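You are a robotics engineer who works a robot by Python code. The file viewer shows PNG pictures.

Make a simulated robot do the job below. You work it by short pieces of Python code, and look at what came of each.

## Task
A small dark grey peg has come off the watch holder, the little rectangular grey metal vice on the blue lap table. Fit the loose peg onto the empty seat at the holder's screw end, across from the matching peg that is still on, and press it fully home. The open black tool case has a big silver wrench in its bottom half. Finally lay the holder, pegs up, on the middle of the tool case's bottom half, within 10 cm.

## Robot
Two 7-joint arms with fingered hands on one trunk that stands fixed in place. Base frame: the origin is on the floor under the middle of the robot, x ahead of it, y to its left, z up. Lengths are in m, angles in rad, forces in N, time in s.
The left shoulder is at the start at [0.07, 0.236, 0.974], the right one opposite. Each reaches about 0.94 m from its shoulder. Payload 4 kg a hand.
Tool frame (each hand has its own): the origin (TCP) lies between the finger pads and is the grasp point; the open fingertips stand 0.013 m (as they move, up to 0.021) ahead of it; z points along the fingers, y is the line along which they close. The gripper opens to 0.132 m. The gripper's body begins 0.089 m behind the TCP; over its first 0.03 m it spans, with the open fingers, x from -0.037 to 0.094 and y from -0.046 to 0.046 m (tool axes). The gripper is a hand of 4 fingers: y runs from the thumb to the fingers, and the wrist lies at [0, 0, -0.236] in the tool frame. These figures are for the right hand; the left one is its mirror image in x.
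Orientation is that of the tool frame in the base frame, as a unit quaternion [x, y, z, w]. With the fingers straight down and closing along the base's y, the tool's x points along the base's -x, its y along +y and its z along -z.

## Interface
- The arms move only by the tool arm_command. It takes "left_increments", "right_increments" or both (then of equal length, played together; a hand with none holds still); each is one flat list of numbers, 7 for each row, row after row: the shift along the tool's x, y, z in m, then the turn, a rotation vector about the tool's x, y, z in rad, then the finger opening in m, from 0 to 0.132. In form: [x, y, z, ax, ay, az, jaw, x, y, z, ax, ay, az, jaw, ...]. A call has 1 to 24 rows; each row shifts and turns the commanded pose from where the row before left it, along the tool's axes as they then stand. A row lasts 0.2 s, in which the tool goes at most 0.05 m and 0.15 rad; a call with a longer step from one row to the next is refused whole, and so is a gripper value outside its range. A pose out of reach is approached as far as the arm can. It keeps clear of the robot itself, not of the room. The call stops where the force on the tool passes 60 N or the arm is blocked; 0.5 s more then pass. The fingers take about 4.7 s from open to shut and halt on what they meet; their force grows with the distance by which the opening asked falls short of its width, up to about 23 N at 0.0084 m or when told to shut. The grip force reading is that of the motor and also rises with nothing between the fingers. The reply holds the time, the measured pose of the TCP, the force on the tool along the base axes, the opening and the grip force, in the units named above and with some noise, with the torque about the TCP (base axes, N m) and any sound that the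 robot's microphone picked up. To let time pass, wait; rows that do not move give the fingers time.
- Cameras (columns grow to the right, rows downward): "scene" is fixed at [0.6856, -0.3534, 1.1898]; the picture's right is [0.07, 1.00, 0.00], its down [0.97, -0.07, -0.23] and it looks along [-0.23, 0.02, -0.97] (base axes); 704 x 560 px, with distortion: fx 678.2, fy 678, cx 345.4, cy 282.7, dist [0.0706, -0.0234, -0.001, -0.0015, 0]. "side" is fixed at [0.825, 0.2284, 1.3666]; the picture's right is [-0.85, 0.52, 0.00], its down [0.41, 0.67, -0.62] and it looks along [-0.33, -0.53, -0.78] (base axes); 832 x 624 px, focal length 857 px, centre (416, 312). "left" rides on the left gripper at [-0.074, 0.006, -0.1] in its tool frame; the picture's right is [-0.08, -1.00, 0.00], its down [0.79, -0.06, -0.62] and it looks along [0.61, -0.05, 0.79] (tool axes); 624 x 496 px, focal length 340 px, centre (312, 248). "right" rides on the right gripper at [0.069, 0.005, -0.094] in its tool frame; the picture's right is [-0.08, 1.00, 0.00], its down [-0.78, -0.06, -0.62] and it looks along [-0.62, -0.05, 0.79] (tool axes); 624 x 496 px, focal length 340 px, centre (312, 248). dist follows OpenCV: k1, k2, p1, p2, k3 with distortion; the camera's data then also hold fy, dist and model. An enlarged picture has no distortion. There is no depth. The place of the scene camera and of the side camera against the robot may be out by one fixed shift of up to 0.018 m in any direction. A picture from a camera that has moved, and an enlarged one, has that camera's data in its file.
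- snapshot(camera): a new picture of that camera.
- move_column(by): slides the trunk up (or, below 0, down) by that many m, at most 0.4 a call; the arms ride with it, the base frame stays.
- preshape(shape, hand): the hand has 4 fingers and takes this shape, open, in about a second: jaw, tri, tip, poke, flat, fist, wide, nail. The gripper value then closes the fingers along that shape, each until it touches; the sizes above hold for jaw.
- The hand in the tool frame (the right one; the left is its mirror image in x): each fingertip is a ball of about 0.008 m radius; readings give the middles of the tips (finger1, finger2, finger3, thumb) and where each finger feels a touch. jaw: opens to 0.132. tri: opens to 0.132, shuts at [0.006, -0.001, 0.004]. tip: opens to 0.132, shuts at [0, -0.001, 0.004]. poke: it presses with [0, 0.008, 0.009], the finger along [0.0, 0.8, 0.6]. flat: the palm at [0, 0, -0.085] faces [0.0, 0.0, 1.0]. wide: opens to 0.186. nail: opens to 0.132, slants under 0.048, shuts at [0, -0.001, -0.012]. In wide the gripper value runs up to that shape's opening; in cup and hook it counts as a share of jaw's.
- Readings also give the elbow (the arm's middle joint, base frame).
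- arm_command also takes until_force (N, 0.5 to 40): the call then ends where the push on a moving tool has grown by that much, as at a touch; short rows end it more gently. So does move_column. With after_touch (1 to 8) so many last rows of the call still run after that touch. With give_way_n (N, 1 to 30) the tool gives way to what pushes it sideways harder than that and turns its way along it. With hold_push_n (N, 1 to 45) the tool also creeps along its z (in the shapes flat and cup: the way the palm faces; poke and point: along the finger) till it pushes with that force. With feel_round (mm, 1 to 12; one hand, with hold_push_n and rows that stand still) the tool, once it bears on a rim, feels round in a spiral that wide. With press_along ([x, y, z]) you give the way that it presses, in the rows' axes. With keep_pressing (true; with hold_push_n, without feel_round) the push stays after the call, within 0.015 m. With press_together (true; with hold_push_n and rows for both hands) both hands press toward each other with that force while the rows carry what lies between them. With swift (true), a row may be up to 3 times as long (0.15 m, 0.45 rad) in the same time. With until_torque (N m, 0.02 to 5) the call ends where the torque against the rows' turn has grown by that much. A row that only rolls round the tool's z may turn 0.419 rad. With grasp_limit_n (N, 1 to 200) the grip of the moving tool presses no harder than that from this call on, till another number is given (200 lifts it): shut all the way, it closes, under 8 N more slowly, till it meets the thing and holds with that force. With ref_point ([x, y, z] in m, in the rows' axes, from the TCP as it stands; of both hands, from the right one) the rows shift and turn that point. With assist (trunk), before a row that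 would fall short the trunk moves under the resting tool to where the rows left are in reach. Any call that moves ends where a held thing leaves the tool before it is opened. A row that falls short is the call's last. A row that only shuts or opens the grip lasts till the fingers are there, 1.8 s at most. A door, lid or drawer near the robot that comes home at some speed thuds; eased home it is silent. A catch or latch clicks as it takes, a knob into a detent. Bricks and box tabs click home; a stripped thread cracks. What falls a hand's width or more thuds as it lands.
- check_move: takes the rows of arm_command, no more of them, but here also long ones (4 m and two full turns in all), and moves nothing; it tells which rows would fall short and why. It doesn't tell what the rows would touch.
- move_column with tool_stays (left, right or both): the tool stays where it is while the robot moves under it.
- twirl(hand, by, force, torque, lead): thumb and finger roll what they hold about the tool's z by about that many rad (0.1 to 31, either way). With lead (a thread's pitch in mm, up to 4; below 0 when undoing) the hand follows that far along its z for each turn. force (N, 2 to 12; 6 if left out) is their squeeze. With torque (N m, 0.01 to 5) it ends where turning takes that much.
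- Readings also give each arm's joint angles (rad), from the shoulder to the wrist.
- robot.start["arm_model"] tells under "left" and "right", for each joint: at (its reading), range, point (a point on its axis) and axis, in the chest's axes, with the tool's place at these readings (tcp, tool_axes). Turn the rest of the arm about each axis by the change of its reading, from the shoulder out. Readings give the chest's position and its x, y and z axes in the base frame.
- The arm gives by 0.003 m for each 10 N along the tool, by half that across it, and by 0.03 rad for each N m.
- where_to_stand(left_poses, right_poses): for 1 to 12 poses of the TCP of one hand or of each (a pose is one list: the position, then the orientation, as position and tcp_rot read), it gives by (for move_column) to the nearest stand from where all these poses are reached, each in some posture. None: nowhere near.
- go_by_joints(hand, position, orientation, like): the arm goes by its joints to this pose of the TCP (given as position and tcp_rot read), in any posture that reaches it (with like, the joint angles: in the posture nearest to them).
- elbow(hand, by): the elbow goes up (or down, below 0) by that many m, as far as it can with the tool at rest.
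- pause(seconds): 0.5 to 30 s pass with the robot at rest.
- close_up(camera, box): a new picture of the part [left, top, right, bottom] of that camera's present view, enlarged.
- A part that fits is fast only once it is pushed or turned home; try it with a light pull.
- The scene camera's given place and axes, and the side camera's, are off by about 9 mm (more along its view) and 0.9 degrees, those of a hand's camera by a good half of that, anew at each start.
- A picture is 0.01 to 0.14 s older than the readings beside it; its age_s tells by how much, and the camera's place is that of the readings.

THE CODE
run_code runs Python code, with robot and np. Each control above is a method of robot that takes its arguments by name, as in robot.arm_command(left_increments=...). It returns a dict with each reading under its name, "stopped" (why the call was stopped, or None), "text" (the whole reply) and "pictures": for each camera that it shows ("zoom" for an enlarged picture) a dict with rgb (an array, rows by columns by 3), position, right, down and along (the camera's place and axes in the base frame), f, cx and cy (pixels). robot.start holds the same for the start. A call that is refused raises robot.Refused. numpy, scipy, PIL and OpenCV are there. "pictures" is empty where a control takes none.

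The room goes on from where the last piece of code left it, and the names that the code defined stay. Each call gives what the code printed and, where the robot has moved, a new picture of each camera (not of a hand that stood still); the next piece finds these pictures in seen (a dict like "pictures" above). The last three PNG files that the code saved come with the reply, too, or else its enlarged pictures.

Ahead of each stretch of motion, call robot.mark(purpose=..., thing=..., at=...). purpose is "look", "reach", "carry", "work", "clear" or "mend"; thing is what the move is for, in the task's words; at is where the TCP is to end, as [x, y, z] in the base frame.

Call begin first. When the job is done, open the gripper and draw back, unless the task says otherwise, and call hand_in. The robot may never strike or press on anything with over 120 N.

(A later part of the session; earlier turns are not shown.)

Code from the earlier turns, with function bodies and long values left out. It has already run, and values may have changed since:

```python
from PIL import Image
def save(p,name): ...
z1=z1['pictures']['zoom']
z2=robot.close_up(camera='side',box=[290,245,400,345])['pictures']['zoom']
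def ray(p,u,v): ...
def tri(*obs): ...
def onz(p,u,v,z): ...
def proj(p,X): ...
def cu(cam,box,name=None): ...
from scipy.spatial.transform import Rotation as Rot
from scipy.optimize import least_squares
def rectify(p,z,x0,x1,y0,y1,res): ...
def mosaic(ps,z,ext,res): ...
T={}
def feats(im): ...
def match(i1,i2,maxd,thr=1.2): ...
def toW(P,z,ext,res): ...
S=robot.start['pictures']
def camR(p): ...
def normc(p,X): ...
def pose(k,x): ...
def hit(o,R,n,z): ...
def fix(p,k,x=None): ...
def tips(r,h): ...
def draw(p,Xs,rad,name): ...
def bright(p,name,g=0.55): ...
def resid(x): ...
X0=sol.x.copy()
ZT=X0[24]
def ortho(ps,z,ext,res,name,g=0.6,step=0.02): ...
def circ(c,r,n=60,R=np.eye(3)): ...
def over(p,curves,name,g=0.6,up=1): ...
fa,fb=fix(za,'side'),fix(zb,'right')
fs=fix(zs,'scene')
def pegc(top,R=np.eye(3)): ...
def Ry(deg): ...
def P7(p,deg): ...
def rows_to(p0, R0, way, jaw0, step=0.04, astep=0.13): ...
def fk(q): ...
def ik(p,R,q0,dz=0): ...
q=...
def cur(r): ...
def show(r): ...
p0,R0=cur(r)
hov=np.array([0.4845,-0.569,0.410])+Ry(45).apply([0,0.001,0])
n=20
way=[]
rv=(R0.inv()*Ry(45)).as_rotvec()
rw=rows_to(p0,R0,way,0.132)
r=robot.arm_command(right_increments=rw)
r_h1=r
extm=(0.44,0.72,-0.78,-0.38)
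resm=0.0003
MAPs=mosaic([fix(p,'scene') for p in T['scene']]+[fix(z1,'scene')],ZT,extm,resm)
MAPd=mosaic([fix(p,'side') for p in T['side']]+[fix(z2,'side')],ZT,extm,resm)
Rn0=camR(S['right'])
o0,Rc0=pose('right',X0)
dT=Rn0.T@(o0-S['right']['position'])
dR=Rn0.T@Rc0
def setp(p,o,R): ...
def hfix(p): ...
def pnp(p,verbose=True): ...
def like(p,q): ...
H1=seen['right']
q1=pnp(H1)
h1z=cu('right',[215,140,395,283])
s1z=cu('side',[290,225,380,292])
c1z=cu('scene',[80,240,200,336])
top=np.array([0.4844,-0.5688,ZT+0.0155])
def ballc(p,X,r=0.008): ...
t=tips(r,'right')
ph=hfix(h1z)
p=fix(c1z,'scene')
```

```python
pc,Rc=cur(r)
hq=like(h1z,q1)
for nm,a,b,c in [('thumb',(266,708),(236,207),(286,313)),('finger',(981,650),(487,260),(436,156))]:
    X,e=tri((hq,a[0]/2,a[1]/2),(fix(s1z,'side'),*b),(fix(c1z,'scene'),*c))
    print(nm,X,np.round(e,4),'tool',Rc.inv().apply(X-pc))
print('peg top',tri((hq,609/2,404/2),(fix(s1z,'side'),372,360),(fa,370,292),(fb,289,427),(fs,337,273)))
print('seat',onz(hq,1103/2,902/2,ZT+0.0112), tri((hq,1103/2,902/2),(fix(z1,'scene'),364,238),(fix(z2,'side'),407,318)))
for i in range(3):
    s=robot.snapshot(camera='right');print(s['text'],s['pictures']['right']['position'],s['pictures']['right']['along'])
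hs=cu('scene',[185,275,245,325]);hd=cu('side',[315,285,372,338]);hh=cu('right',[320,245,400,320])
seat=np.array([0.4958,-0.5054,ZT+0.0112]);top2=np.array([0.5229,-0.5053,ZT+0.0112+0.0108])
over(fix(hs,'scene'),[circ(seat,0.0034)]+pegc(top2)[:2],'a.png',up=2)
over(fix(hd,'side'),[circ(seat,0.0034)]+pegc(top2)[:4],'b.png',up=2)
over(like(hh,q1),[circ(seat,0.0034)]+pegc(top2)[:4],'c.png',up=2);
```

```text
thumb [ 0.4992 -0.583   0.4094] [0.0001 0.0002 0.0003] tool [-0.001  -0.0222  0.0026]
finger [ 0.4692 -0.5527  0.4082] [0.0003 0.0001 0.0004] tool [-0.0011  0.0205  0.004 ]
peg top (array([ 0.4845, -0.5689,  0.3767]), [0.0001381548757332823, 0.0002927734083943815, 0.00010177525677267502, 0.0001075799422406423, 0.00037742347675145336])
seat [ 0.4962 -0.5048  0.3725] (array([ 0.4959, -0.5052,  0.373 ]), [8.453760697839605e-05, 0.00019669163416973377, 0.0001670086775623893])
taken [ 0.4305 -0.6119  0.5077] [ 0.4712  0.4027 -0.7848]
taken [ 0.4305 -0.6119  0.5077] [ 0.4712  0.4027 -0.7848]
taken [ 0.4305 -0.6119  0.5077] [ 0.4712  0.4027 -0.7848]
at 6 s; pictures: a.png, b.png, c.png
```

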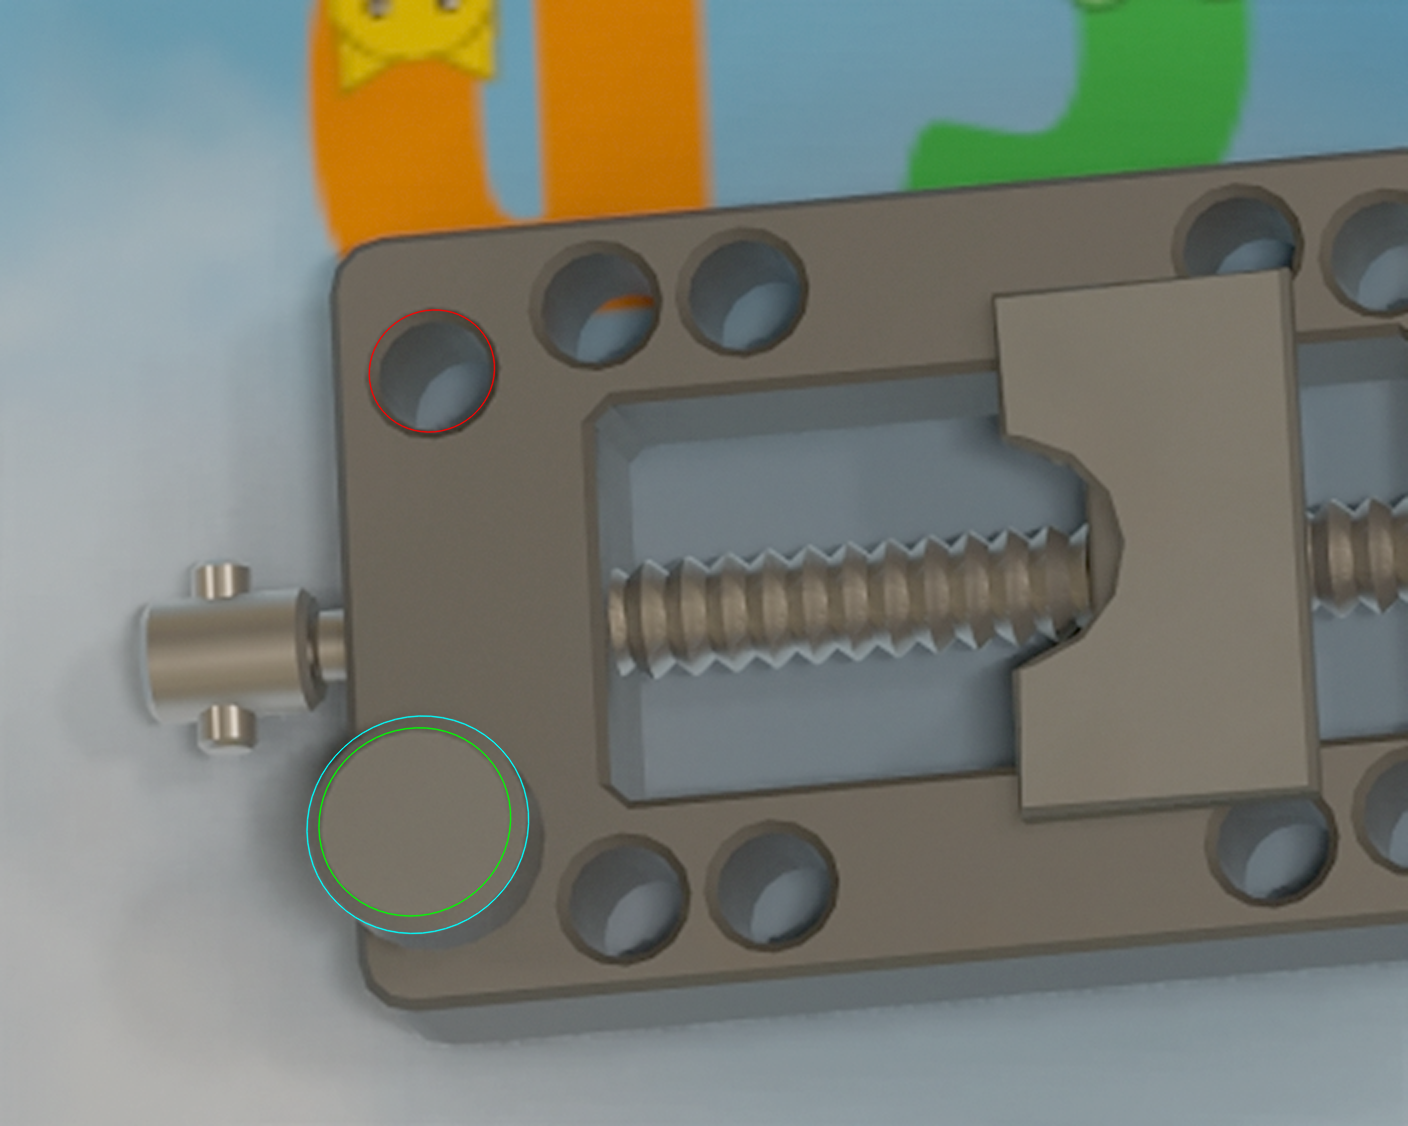

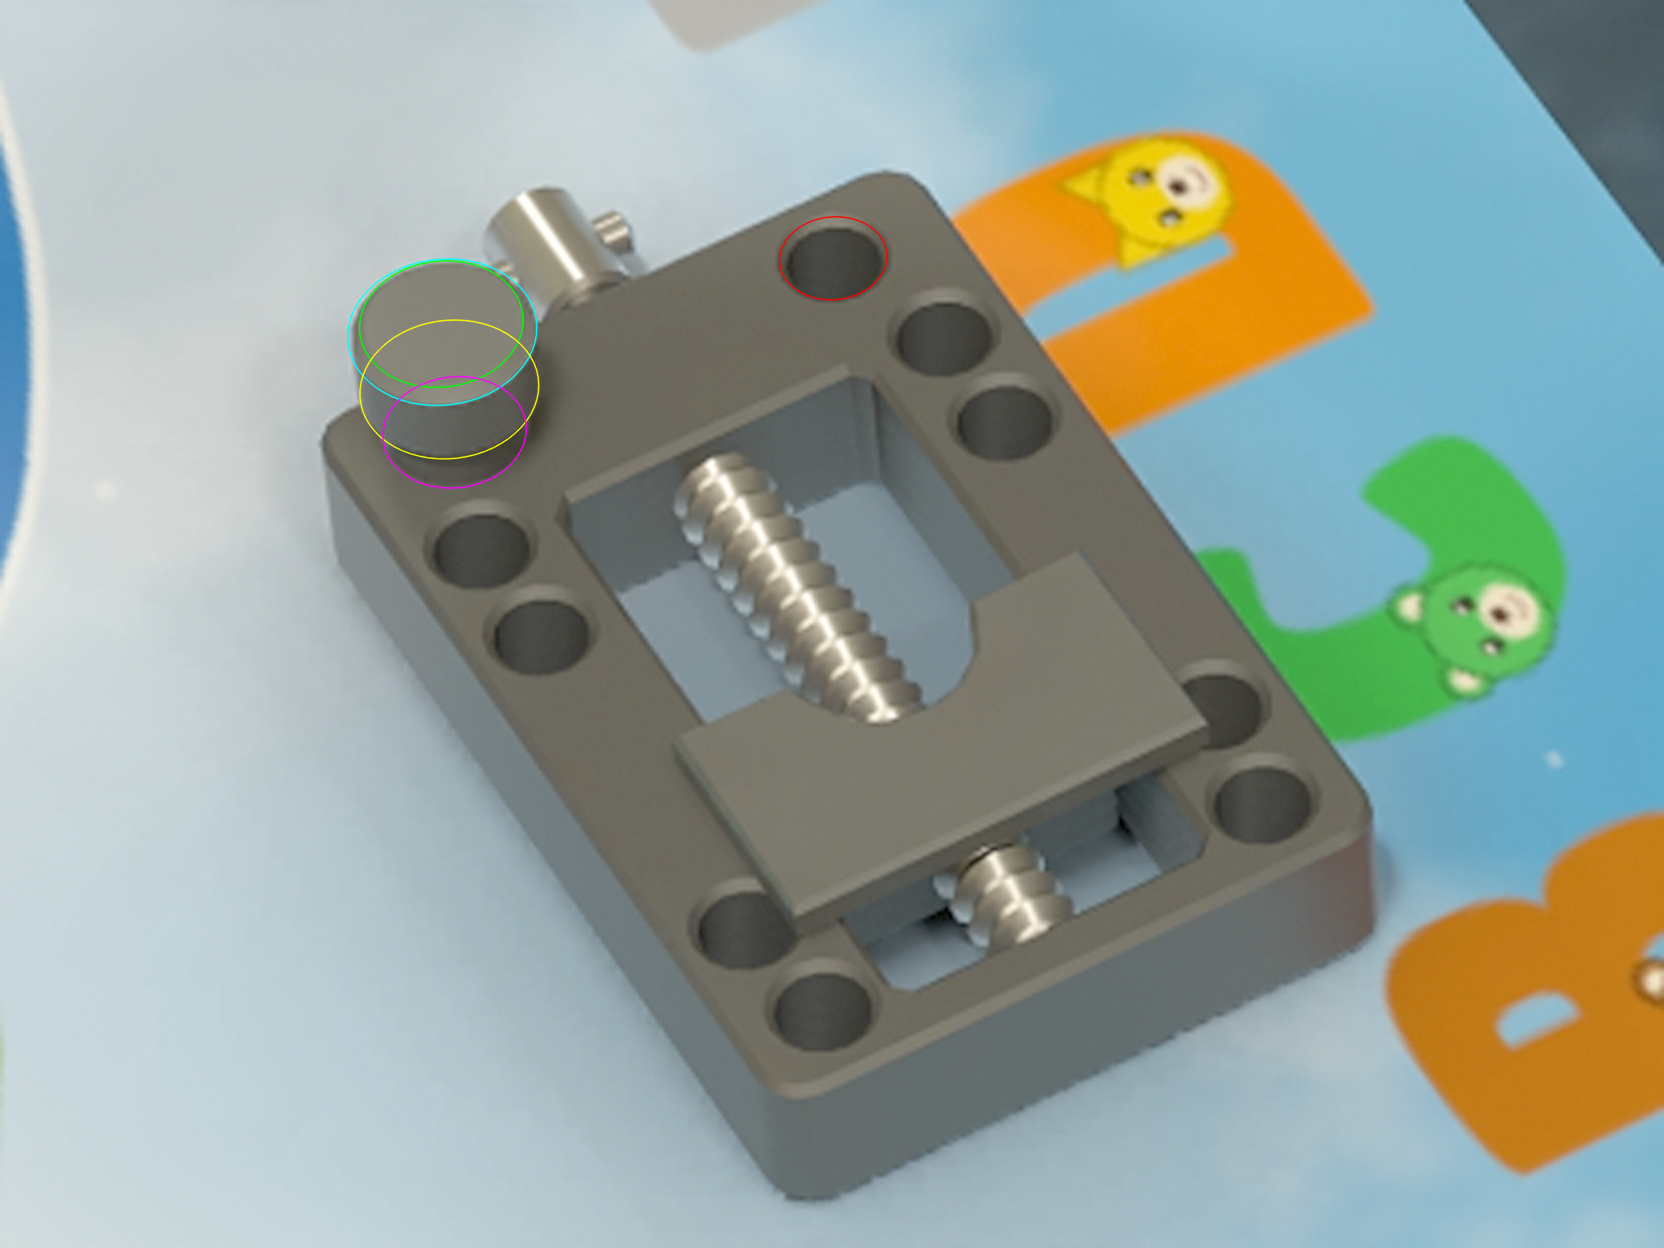

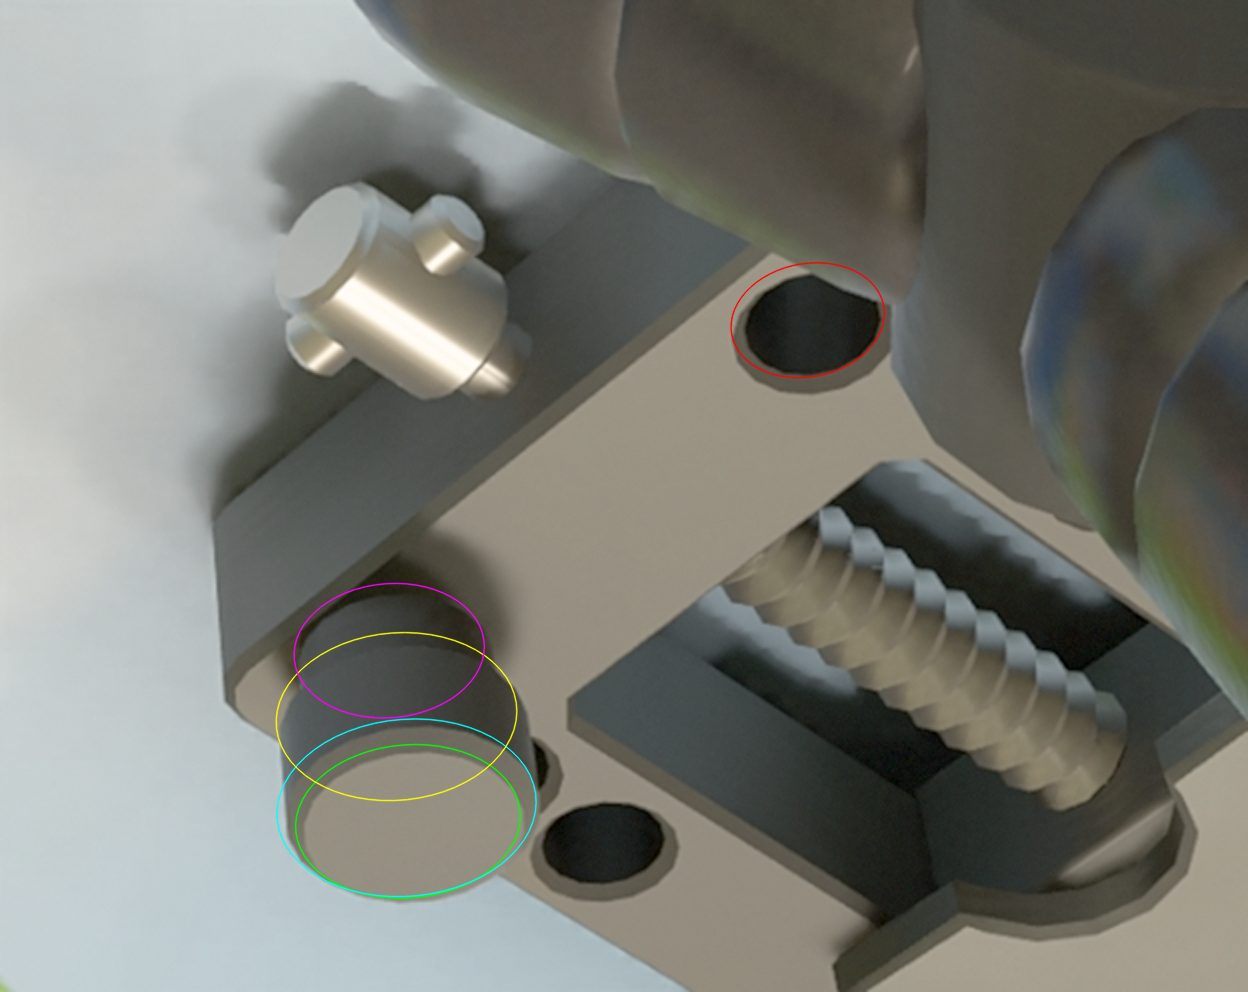

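```python
top=np.array([0.4845,-0.5689,0.3767]);seat=np.array([0.4960,-0.5053,0.3732]);top2=np.array([0.5229,-0.5052,0.3834])
PEG=[(0.0050,0.0),(0.0057,-0.0007),(0.0057,-0.0062),(0.0045,-0.0102),(0.0027,-0.0154)]
RG=Ry(45)*Rot.from_rotvec([-np.radians(2.5),0,0])
print('tips dz',RG.apply([0,0.0137,0.004])[2],RG.apply([0,-0.0147,0.0026])[2])
g=np.array([-0.001,-0.0004,0.0033])
pg=top-[0,0,0.0026]-RG.apply(g)
p0,R0=cur(r)
rw=rows_to(p0,R0,[(pg+[0,0,0.012],RG,0.022,4),(pg+[0,0,0.003],RG,0.019,2),(pg,RG,0.018,2)],0.026)
r=robot.arm_command(right_increments=rw);show(r);print(pg,RG.as_quat())
def look(r,topx,hb=[235,175,375,286],sb=[300,245,360,290],extra=[]):
    global H,q,hz,sz
    H=robot.snapshot(camera='right')['pictures']['right'];q=pnp(H)
    hz=like(cu('right',hb),q);sz=fix(cu('side',sb),'side')
    pc,Rc=cur(r);w=r['right_gripper_width']
    th=pc+Rc.apply([-0.001,-0.0004-w/2-0.009,0.0026]);fi=pc+Rc.apply([-0.001,-0.0004+w/2+0.008,0.004])
    for p,n in ((hz,'a.png'),(sz,'b.png')):
        over(p,pegc(topx)+[ballc(p,fi),ballc(p,th,0.009)]+extra,n,up=2 if n=='a.png' else 1.5)
look(r,top)
```

```text
tips dz -0.0033986072794223283 -0.003238730370383269
t: 8.2
right_position: [0.4849, -0.5683, 0.377]
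right_tcp_rot: [-0.384, 0.923, 0.017, -0.009]
right_force: [0.4, -0.4, -0.2]
right_ft_torque: [0.0, 0.01, 0.01]
right_gripper_width: 0.0176
right_grasp_force: 0.0
right_shape: tip
right_fingertips: [[0.0233, 0.1005, -0.0121], [-0.0004, 0.016, 0.005], [-0.0225, 0.1016, -0.0108], [0.0007, -0.0188, 0.0037]]
right_joint angles: [0.75, 0.857, -0.888, 0.632, -1.194, -0.279, -1.246]
right_elbow: [0.2529, -0.4812, 0.8097]
right joints allow a turn about the tool's z of: [6.283, -2.618]
chest position: [0.0034, -0.0014, 0.974]
stopped: None
[ 0.4836 -0.5694  0.3774] [-0.3826  0.9237  0.0202 -0.0083]
pnp n 146 rms 0.312 dpos [-0.0016  0.0002  0.0002] drot [-0.0002  0.0001  0.0015]
at 8 s; pictures: scene, right, side, a.png, b.png
```

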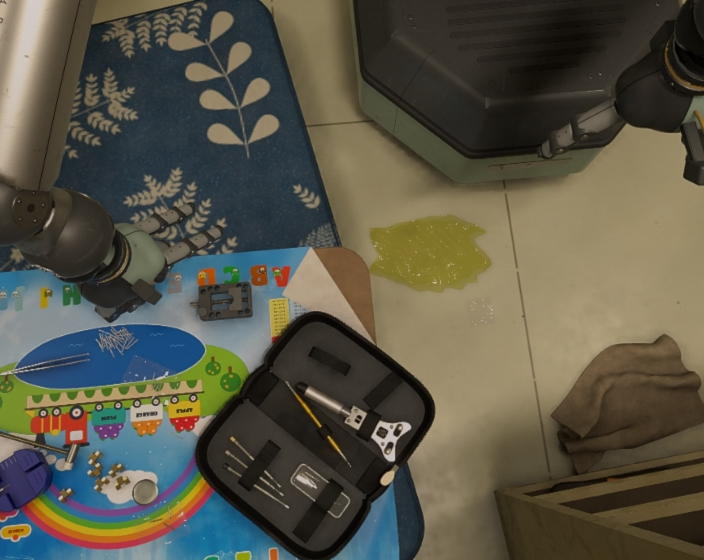

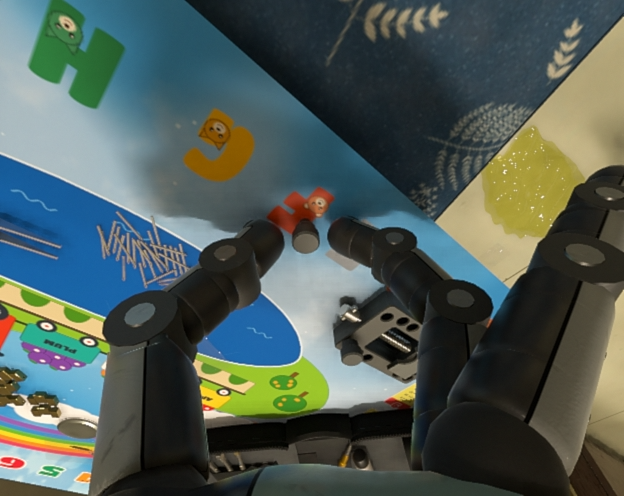

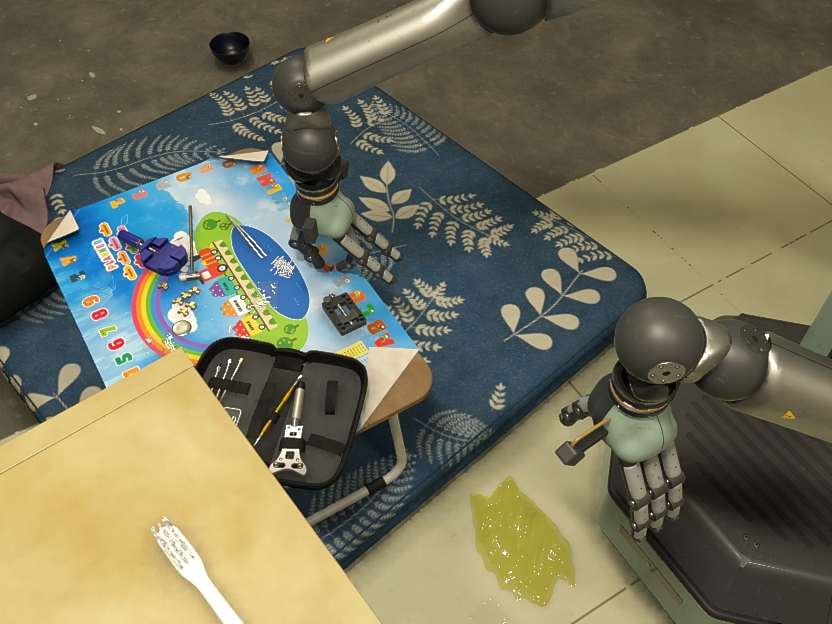

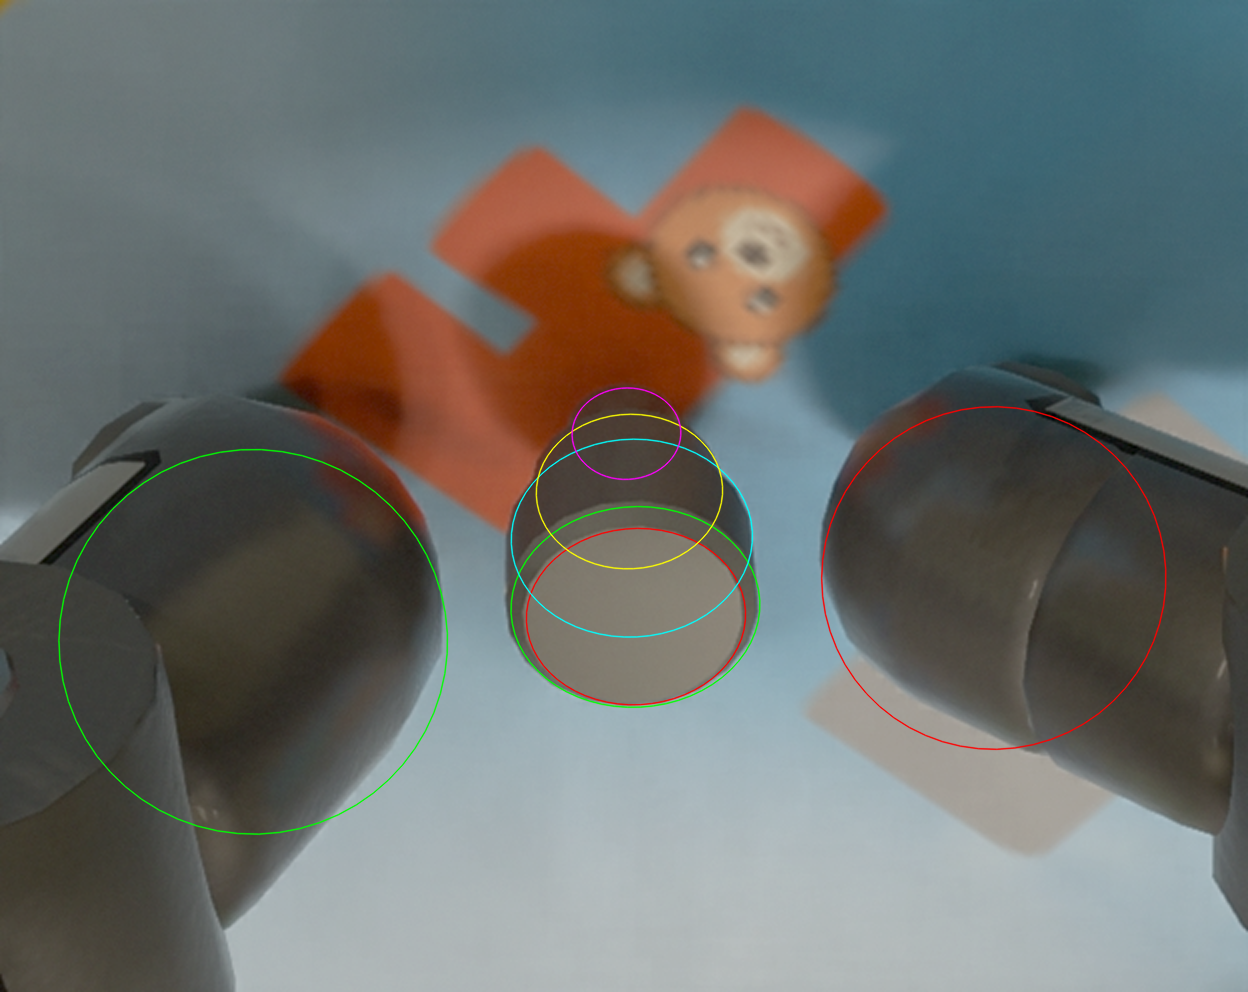

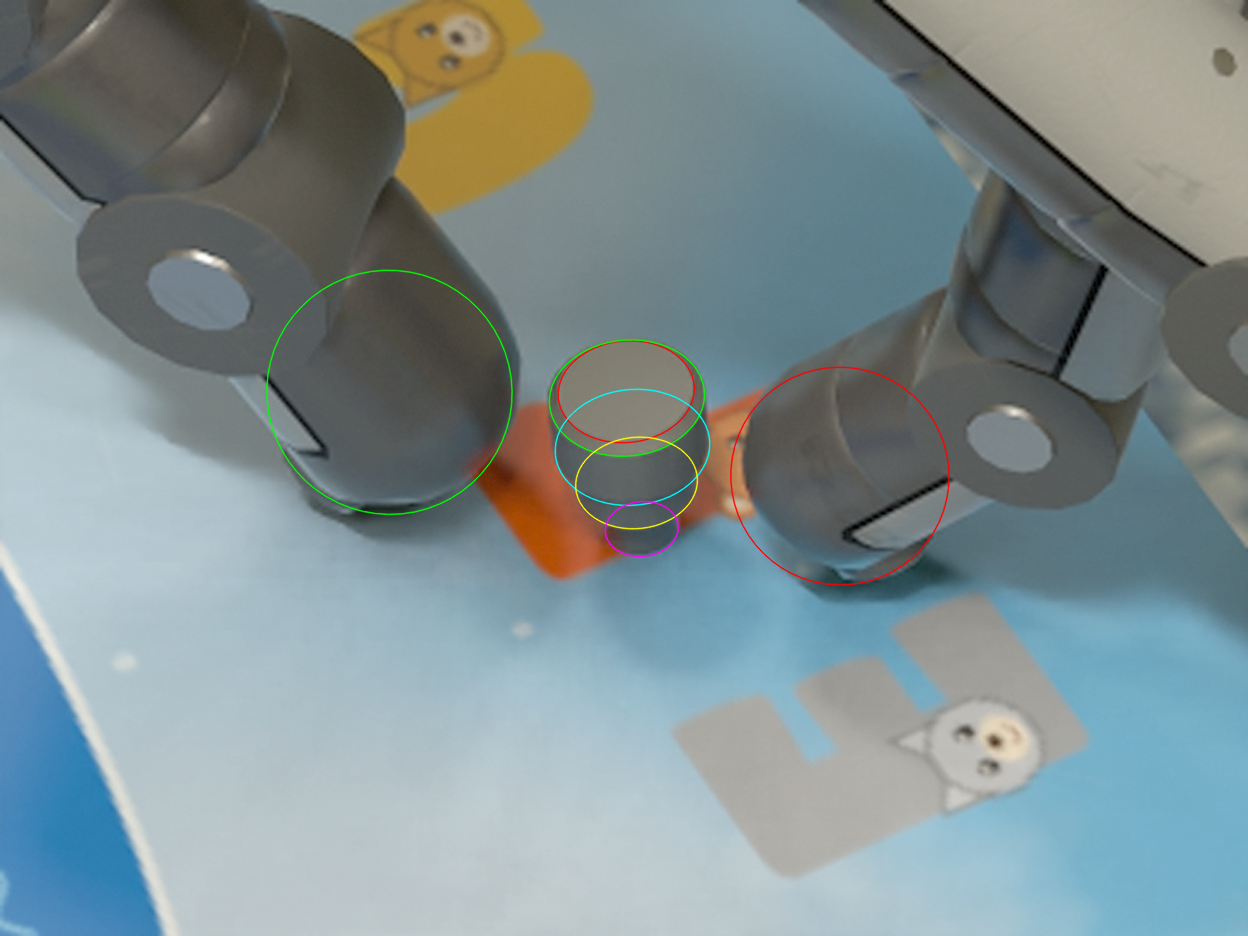

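```python
ph1,Rh1=cur(r_h1)
c_t=camR(q1).T@(ph1-q1['position']);c_R=camR(q1).T@Rh1.as_matrix()
def vtcp(q): return q['position']+camR(q)@c_t,Rot.from_matrix(camR(q)@c_R)
pv,Rv=vtcp(q);print('visual tcp',pv,Rv.as_quat(),'wanted',pg,'diff tool',Rv.inv().apply(pg-pv))
B=[]
for nm,a,b in [('thumb',(250,590),(399,385)),('finger',(994,545),(852,462))]:
    X,e=tri((hz,a[0]/2,a[1]/2),(sz,b[0]/1.5,b[1]/1.5));B.append(X)
    print(nm,X,np.round(e,4),'tool',Rv.inv().apply(X-pv),'rel peg top',Ry(45).inv().apply(X-top))
```

```text
visual tcp [ 0.4834 -0.5699  0.3761] [-0.3849  0.9227  0.0175 -0.0083] wanted [ 0.4836 -0.5694  0.3774] diff tool [-0.0005  0.0002 -0.0013]
thumb [ 0.497  -0.5817  0.3723] [0. 0.] tool [-0.0012 -0.0181  0.0031] rel peg top [ 0.0002 -0.0179  0.0044]
finger [ 0.4725 -0.5569  0.3733] [0.0002 0.0002] tool [-0.0015  0.0168  0.0034] rel peg top [0.     0.017  0.0034]
at 8 s; pictures: none, as the robot has not moved
```

```python
d=Rv.inv().apply([0,0,0.0012])+[-0.0002,0,0]
rw=[float(t) for t in list(d)+[0,0,0,0.015]]+[0,0,0,0,0,0,0.015]+[0,0,0,0,0,0,0.0]*2
r=robot.arm_command(right_increments=rw,grasp_limit_n=7);show(r)
look(r,top);pv,Rv=vtcp(q);print(pv,Rv.as_quat())
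```

```text
t: 10.0
right_position: [0.485, -0.5699, 0.378]
right_tcp_rot: [-0.384, 0.923, 0.017, -0.009]
right_force: [0.0, -0.2, 0.3]
right_mean force: [0.15, 0.08, 0.23]
right_ft_torque: [-0.03, 0.01, 0.0]
right_gripper_width: 0.0073
right_grasp_force: 7.5
right_shape: tip
right_fingertips: [[0.0233, 0.0907, -0.0026], [-0.0007, 0.0109, 0.0052], [-0.0227, 0.0908, -0.0029], [-0.0005, -0.0132, 0.0024]]
right_touch: [-, [-0.0001, 0.0067, 0.0041], -, [0.0001, -0.0044, 0.0034]]
right_joint angles: [0.749, 0.86, -0.885, 0.644, -1.197, -0.283, -1.239]
right_elbow: [0.2476, -0.4836, 0.8103]
right joints allow a turn about the tool's z of: [6.283, -2.618]
chest position: [0.0034, -0.0014, 0.974]
stopped: None
pnp n 134 rms 0.613 dpos [-0.0016  0.0005 -0.0009] drot [ 0.0014 -0.0018  0.003 ]
[ 0.4834 -0.5695  0.3768] [-0.3856  0.9225  0.0168 -0.0069]
at 10 s; pictures: scene, right, side, a.png, b.png
```

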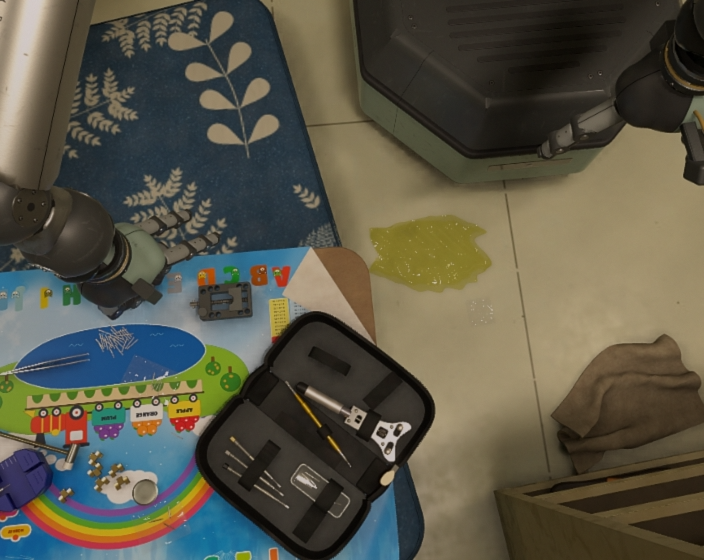

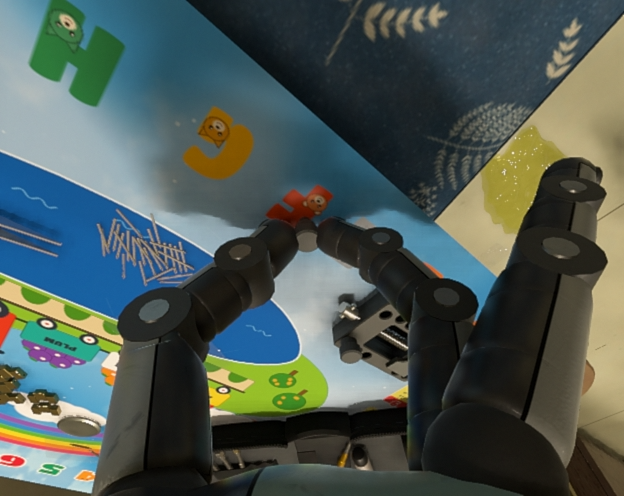

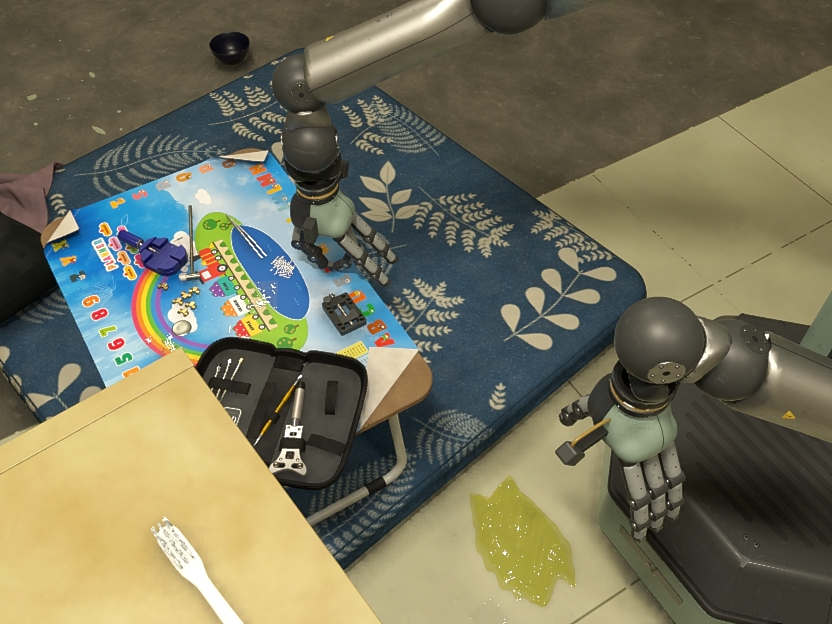

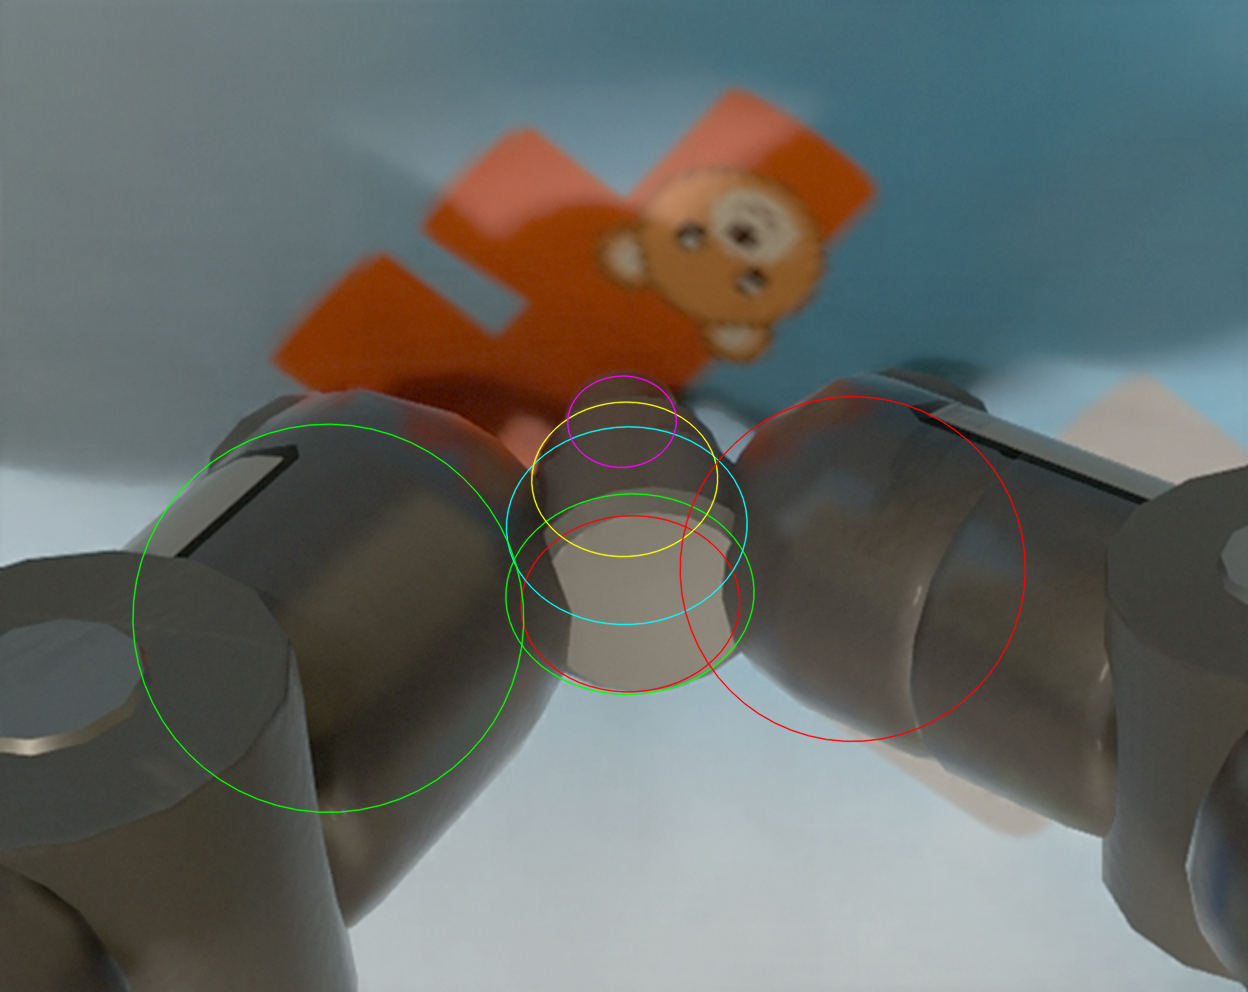

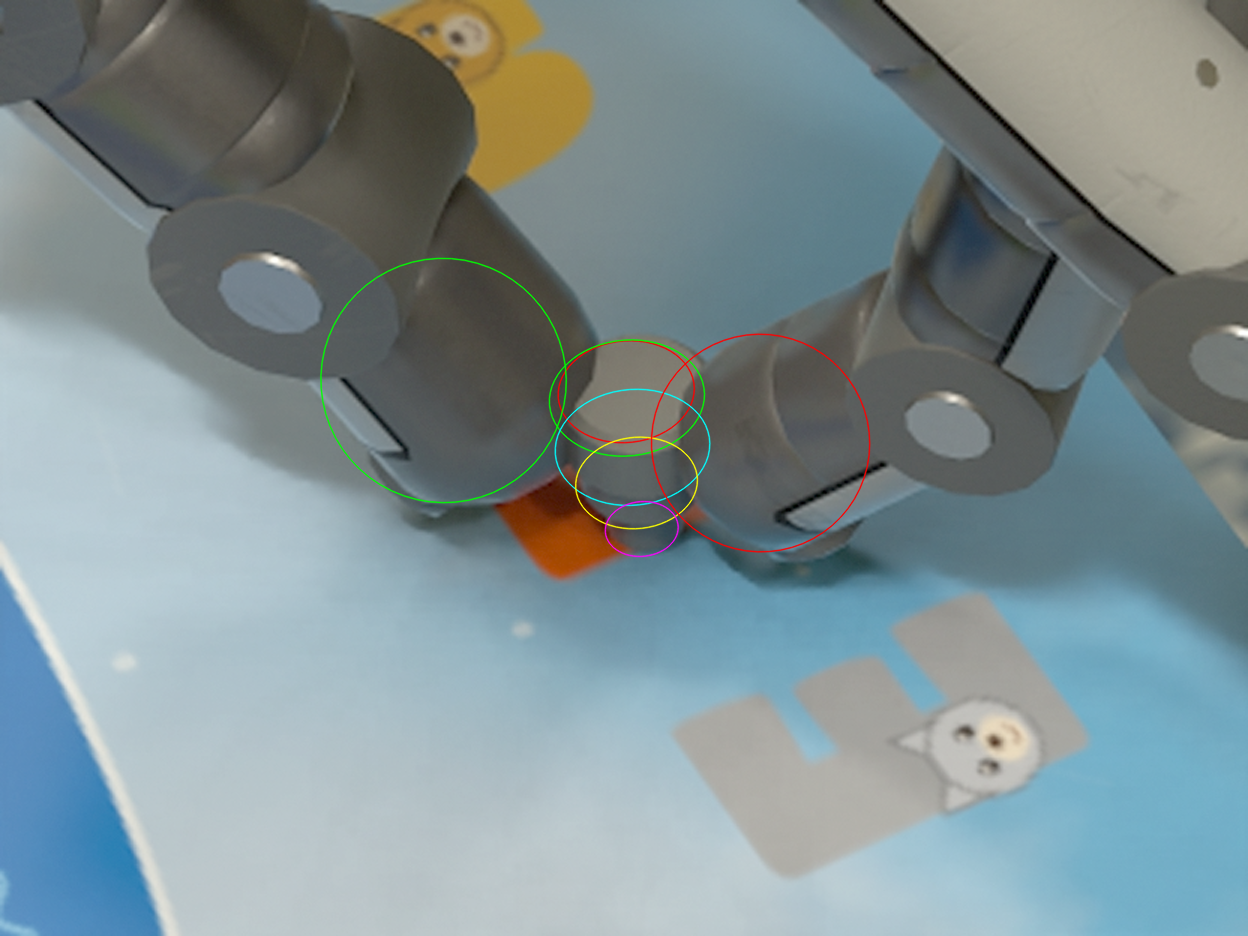

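```python
topg=top+Rv.apply([0.0002,0.0003,0])
peg_t=Rv.inv().apply(topg-pv);peg_R=Rv.inv()
goal_top=seat+[0,0,0.0154+0.0035]
D=goal_top-topg;print(D)
robot.mark(purpose='carry',thing='loose peg',at=[float(t) for t in pv+D])
way=[(pv+[0,0,0.005],Rv,0,1),(pv+[0,0,0.013],Rv,0,1),(pv+[D[0]*0.06,D[1]*0.06,0.020],Rv,0,1),(pv+[D[0]*0.25,D[1]*0.25,0.025],Rv,0,1),(pv+[D[0]*0.5,D[1]*0.5,0.027],Rv,0,1),(pv+[D[0]*0.75,D[1]*0.75,0.026],Rv,0,1),(pv+[D[0]*0.93,D[1]*0.93,0.023],Rv,0,1),(pv+D+[0,0,0.003],Rv,0,1),(pv+D,Rv,0,1)]
r=robot.arm_command(right_increments=rows_to(pv,Rv,way,0),grasp_limit_n=14);show(r)
H=robot.snapshot(camera='right')['pictures']['right'];q=pnp(H);pv,Rv=vtcp(q)
tn=pv+Rv.apply(peg_t);print('peg top',tn,'err',tn-goal_top,Rv.as_quat())
def look2(tn,Rp=np.eye(3),hb=[262,178,352,268],sb=[316,270,366,310]):
    global hz,sz
    hz=like(cu('right',hb),q);sz=fix(cu('side',sb),'side')
    ims=[]
    for p,n in ((hz,'a.png'),(sz,'b.png')):
        up=1.5 if n=='a.png' else 1.1
        i1=over(p,pegc(tn,Rp)+[circ(seat,0.00345)],None,up=up,g=0.5);i2=over(p,[],None,up=up,g=0.5)
        Image.fromarray(np.hstack([i1,i2])).save(n)
look2(tn)
```

```text
[0.0119 0.0635 0.0154]
t: 12.1
right_position: [0.4965, -0.5068, 0.3946]
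right_tcp_rot: [-0.384, 0.923, 0.017, -0.009]
right_force: [0.6, -0.7, 0.3]
right_ft_torque: [-0.01, -0.02, 0.02]
right_gripper_width: 0.007
right_grasp_force: 13.8
right_shape: tip
right_fingertips: [[0.0232, 0.079, 0.0036], [-0.0007, 0.0109, 0.0052], [-0.0233, 0.0797, 0.004], [0.0001, -0.0121, 0.0025]]
right_touch: [-, [-0.0005, 0.0063, 0.0044], -, [-0.0001, -0.005, 0.0039]]
right_joint angles: [0.696, 0.881, -0.846, 0.925, -1.265, -0.372, -0.997]
right_elbow: [0.2375, -0.4888, 0.8055]
right joints allow a turn about the tool's z of: [6.283, -2.269]
chest position: [0.0034, -0.0013, 0.974]
stopped: None
pnp n 147 rms 0.348 dpos [-0.0014 -0.     -0.0002] drot [ 0.0002  0.0004 -0.    ]
peg top [ 0.4964 -0.5055  0.3933] err [ 0.0004 -0.0002  0.0012] [-0.3843  0.923   0.0176 -0.008 ]
at 12 s; pictures: scene, right, side, a.png, b.png
```

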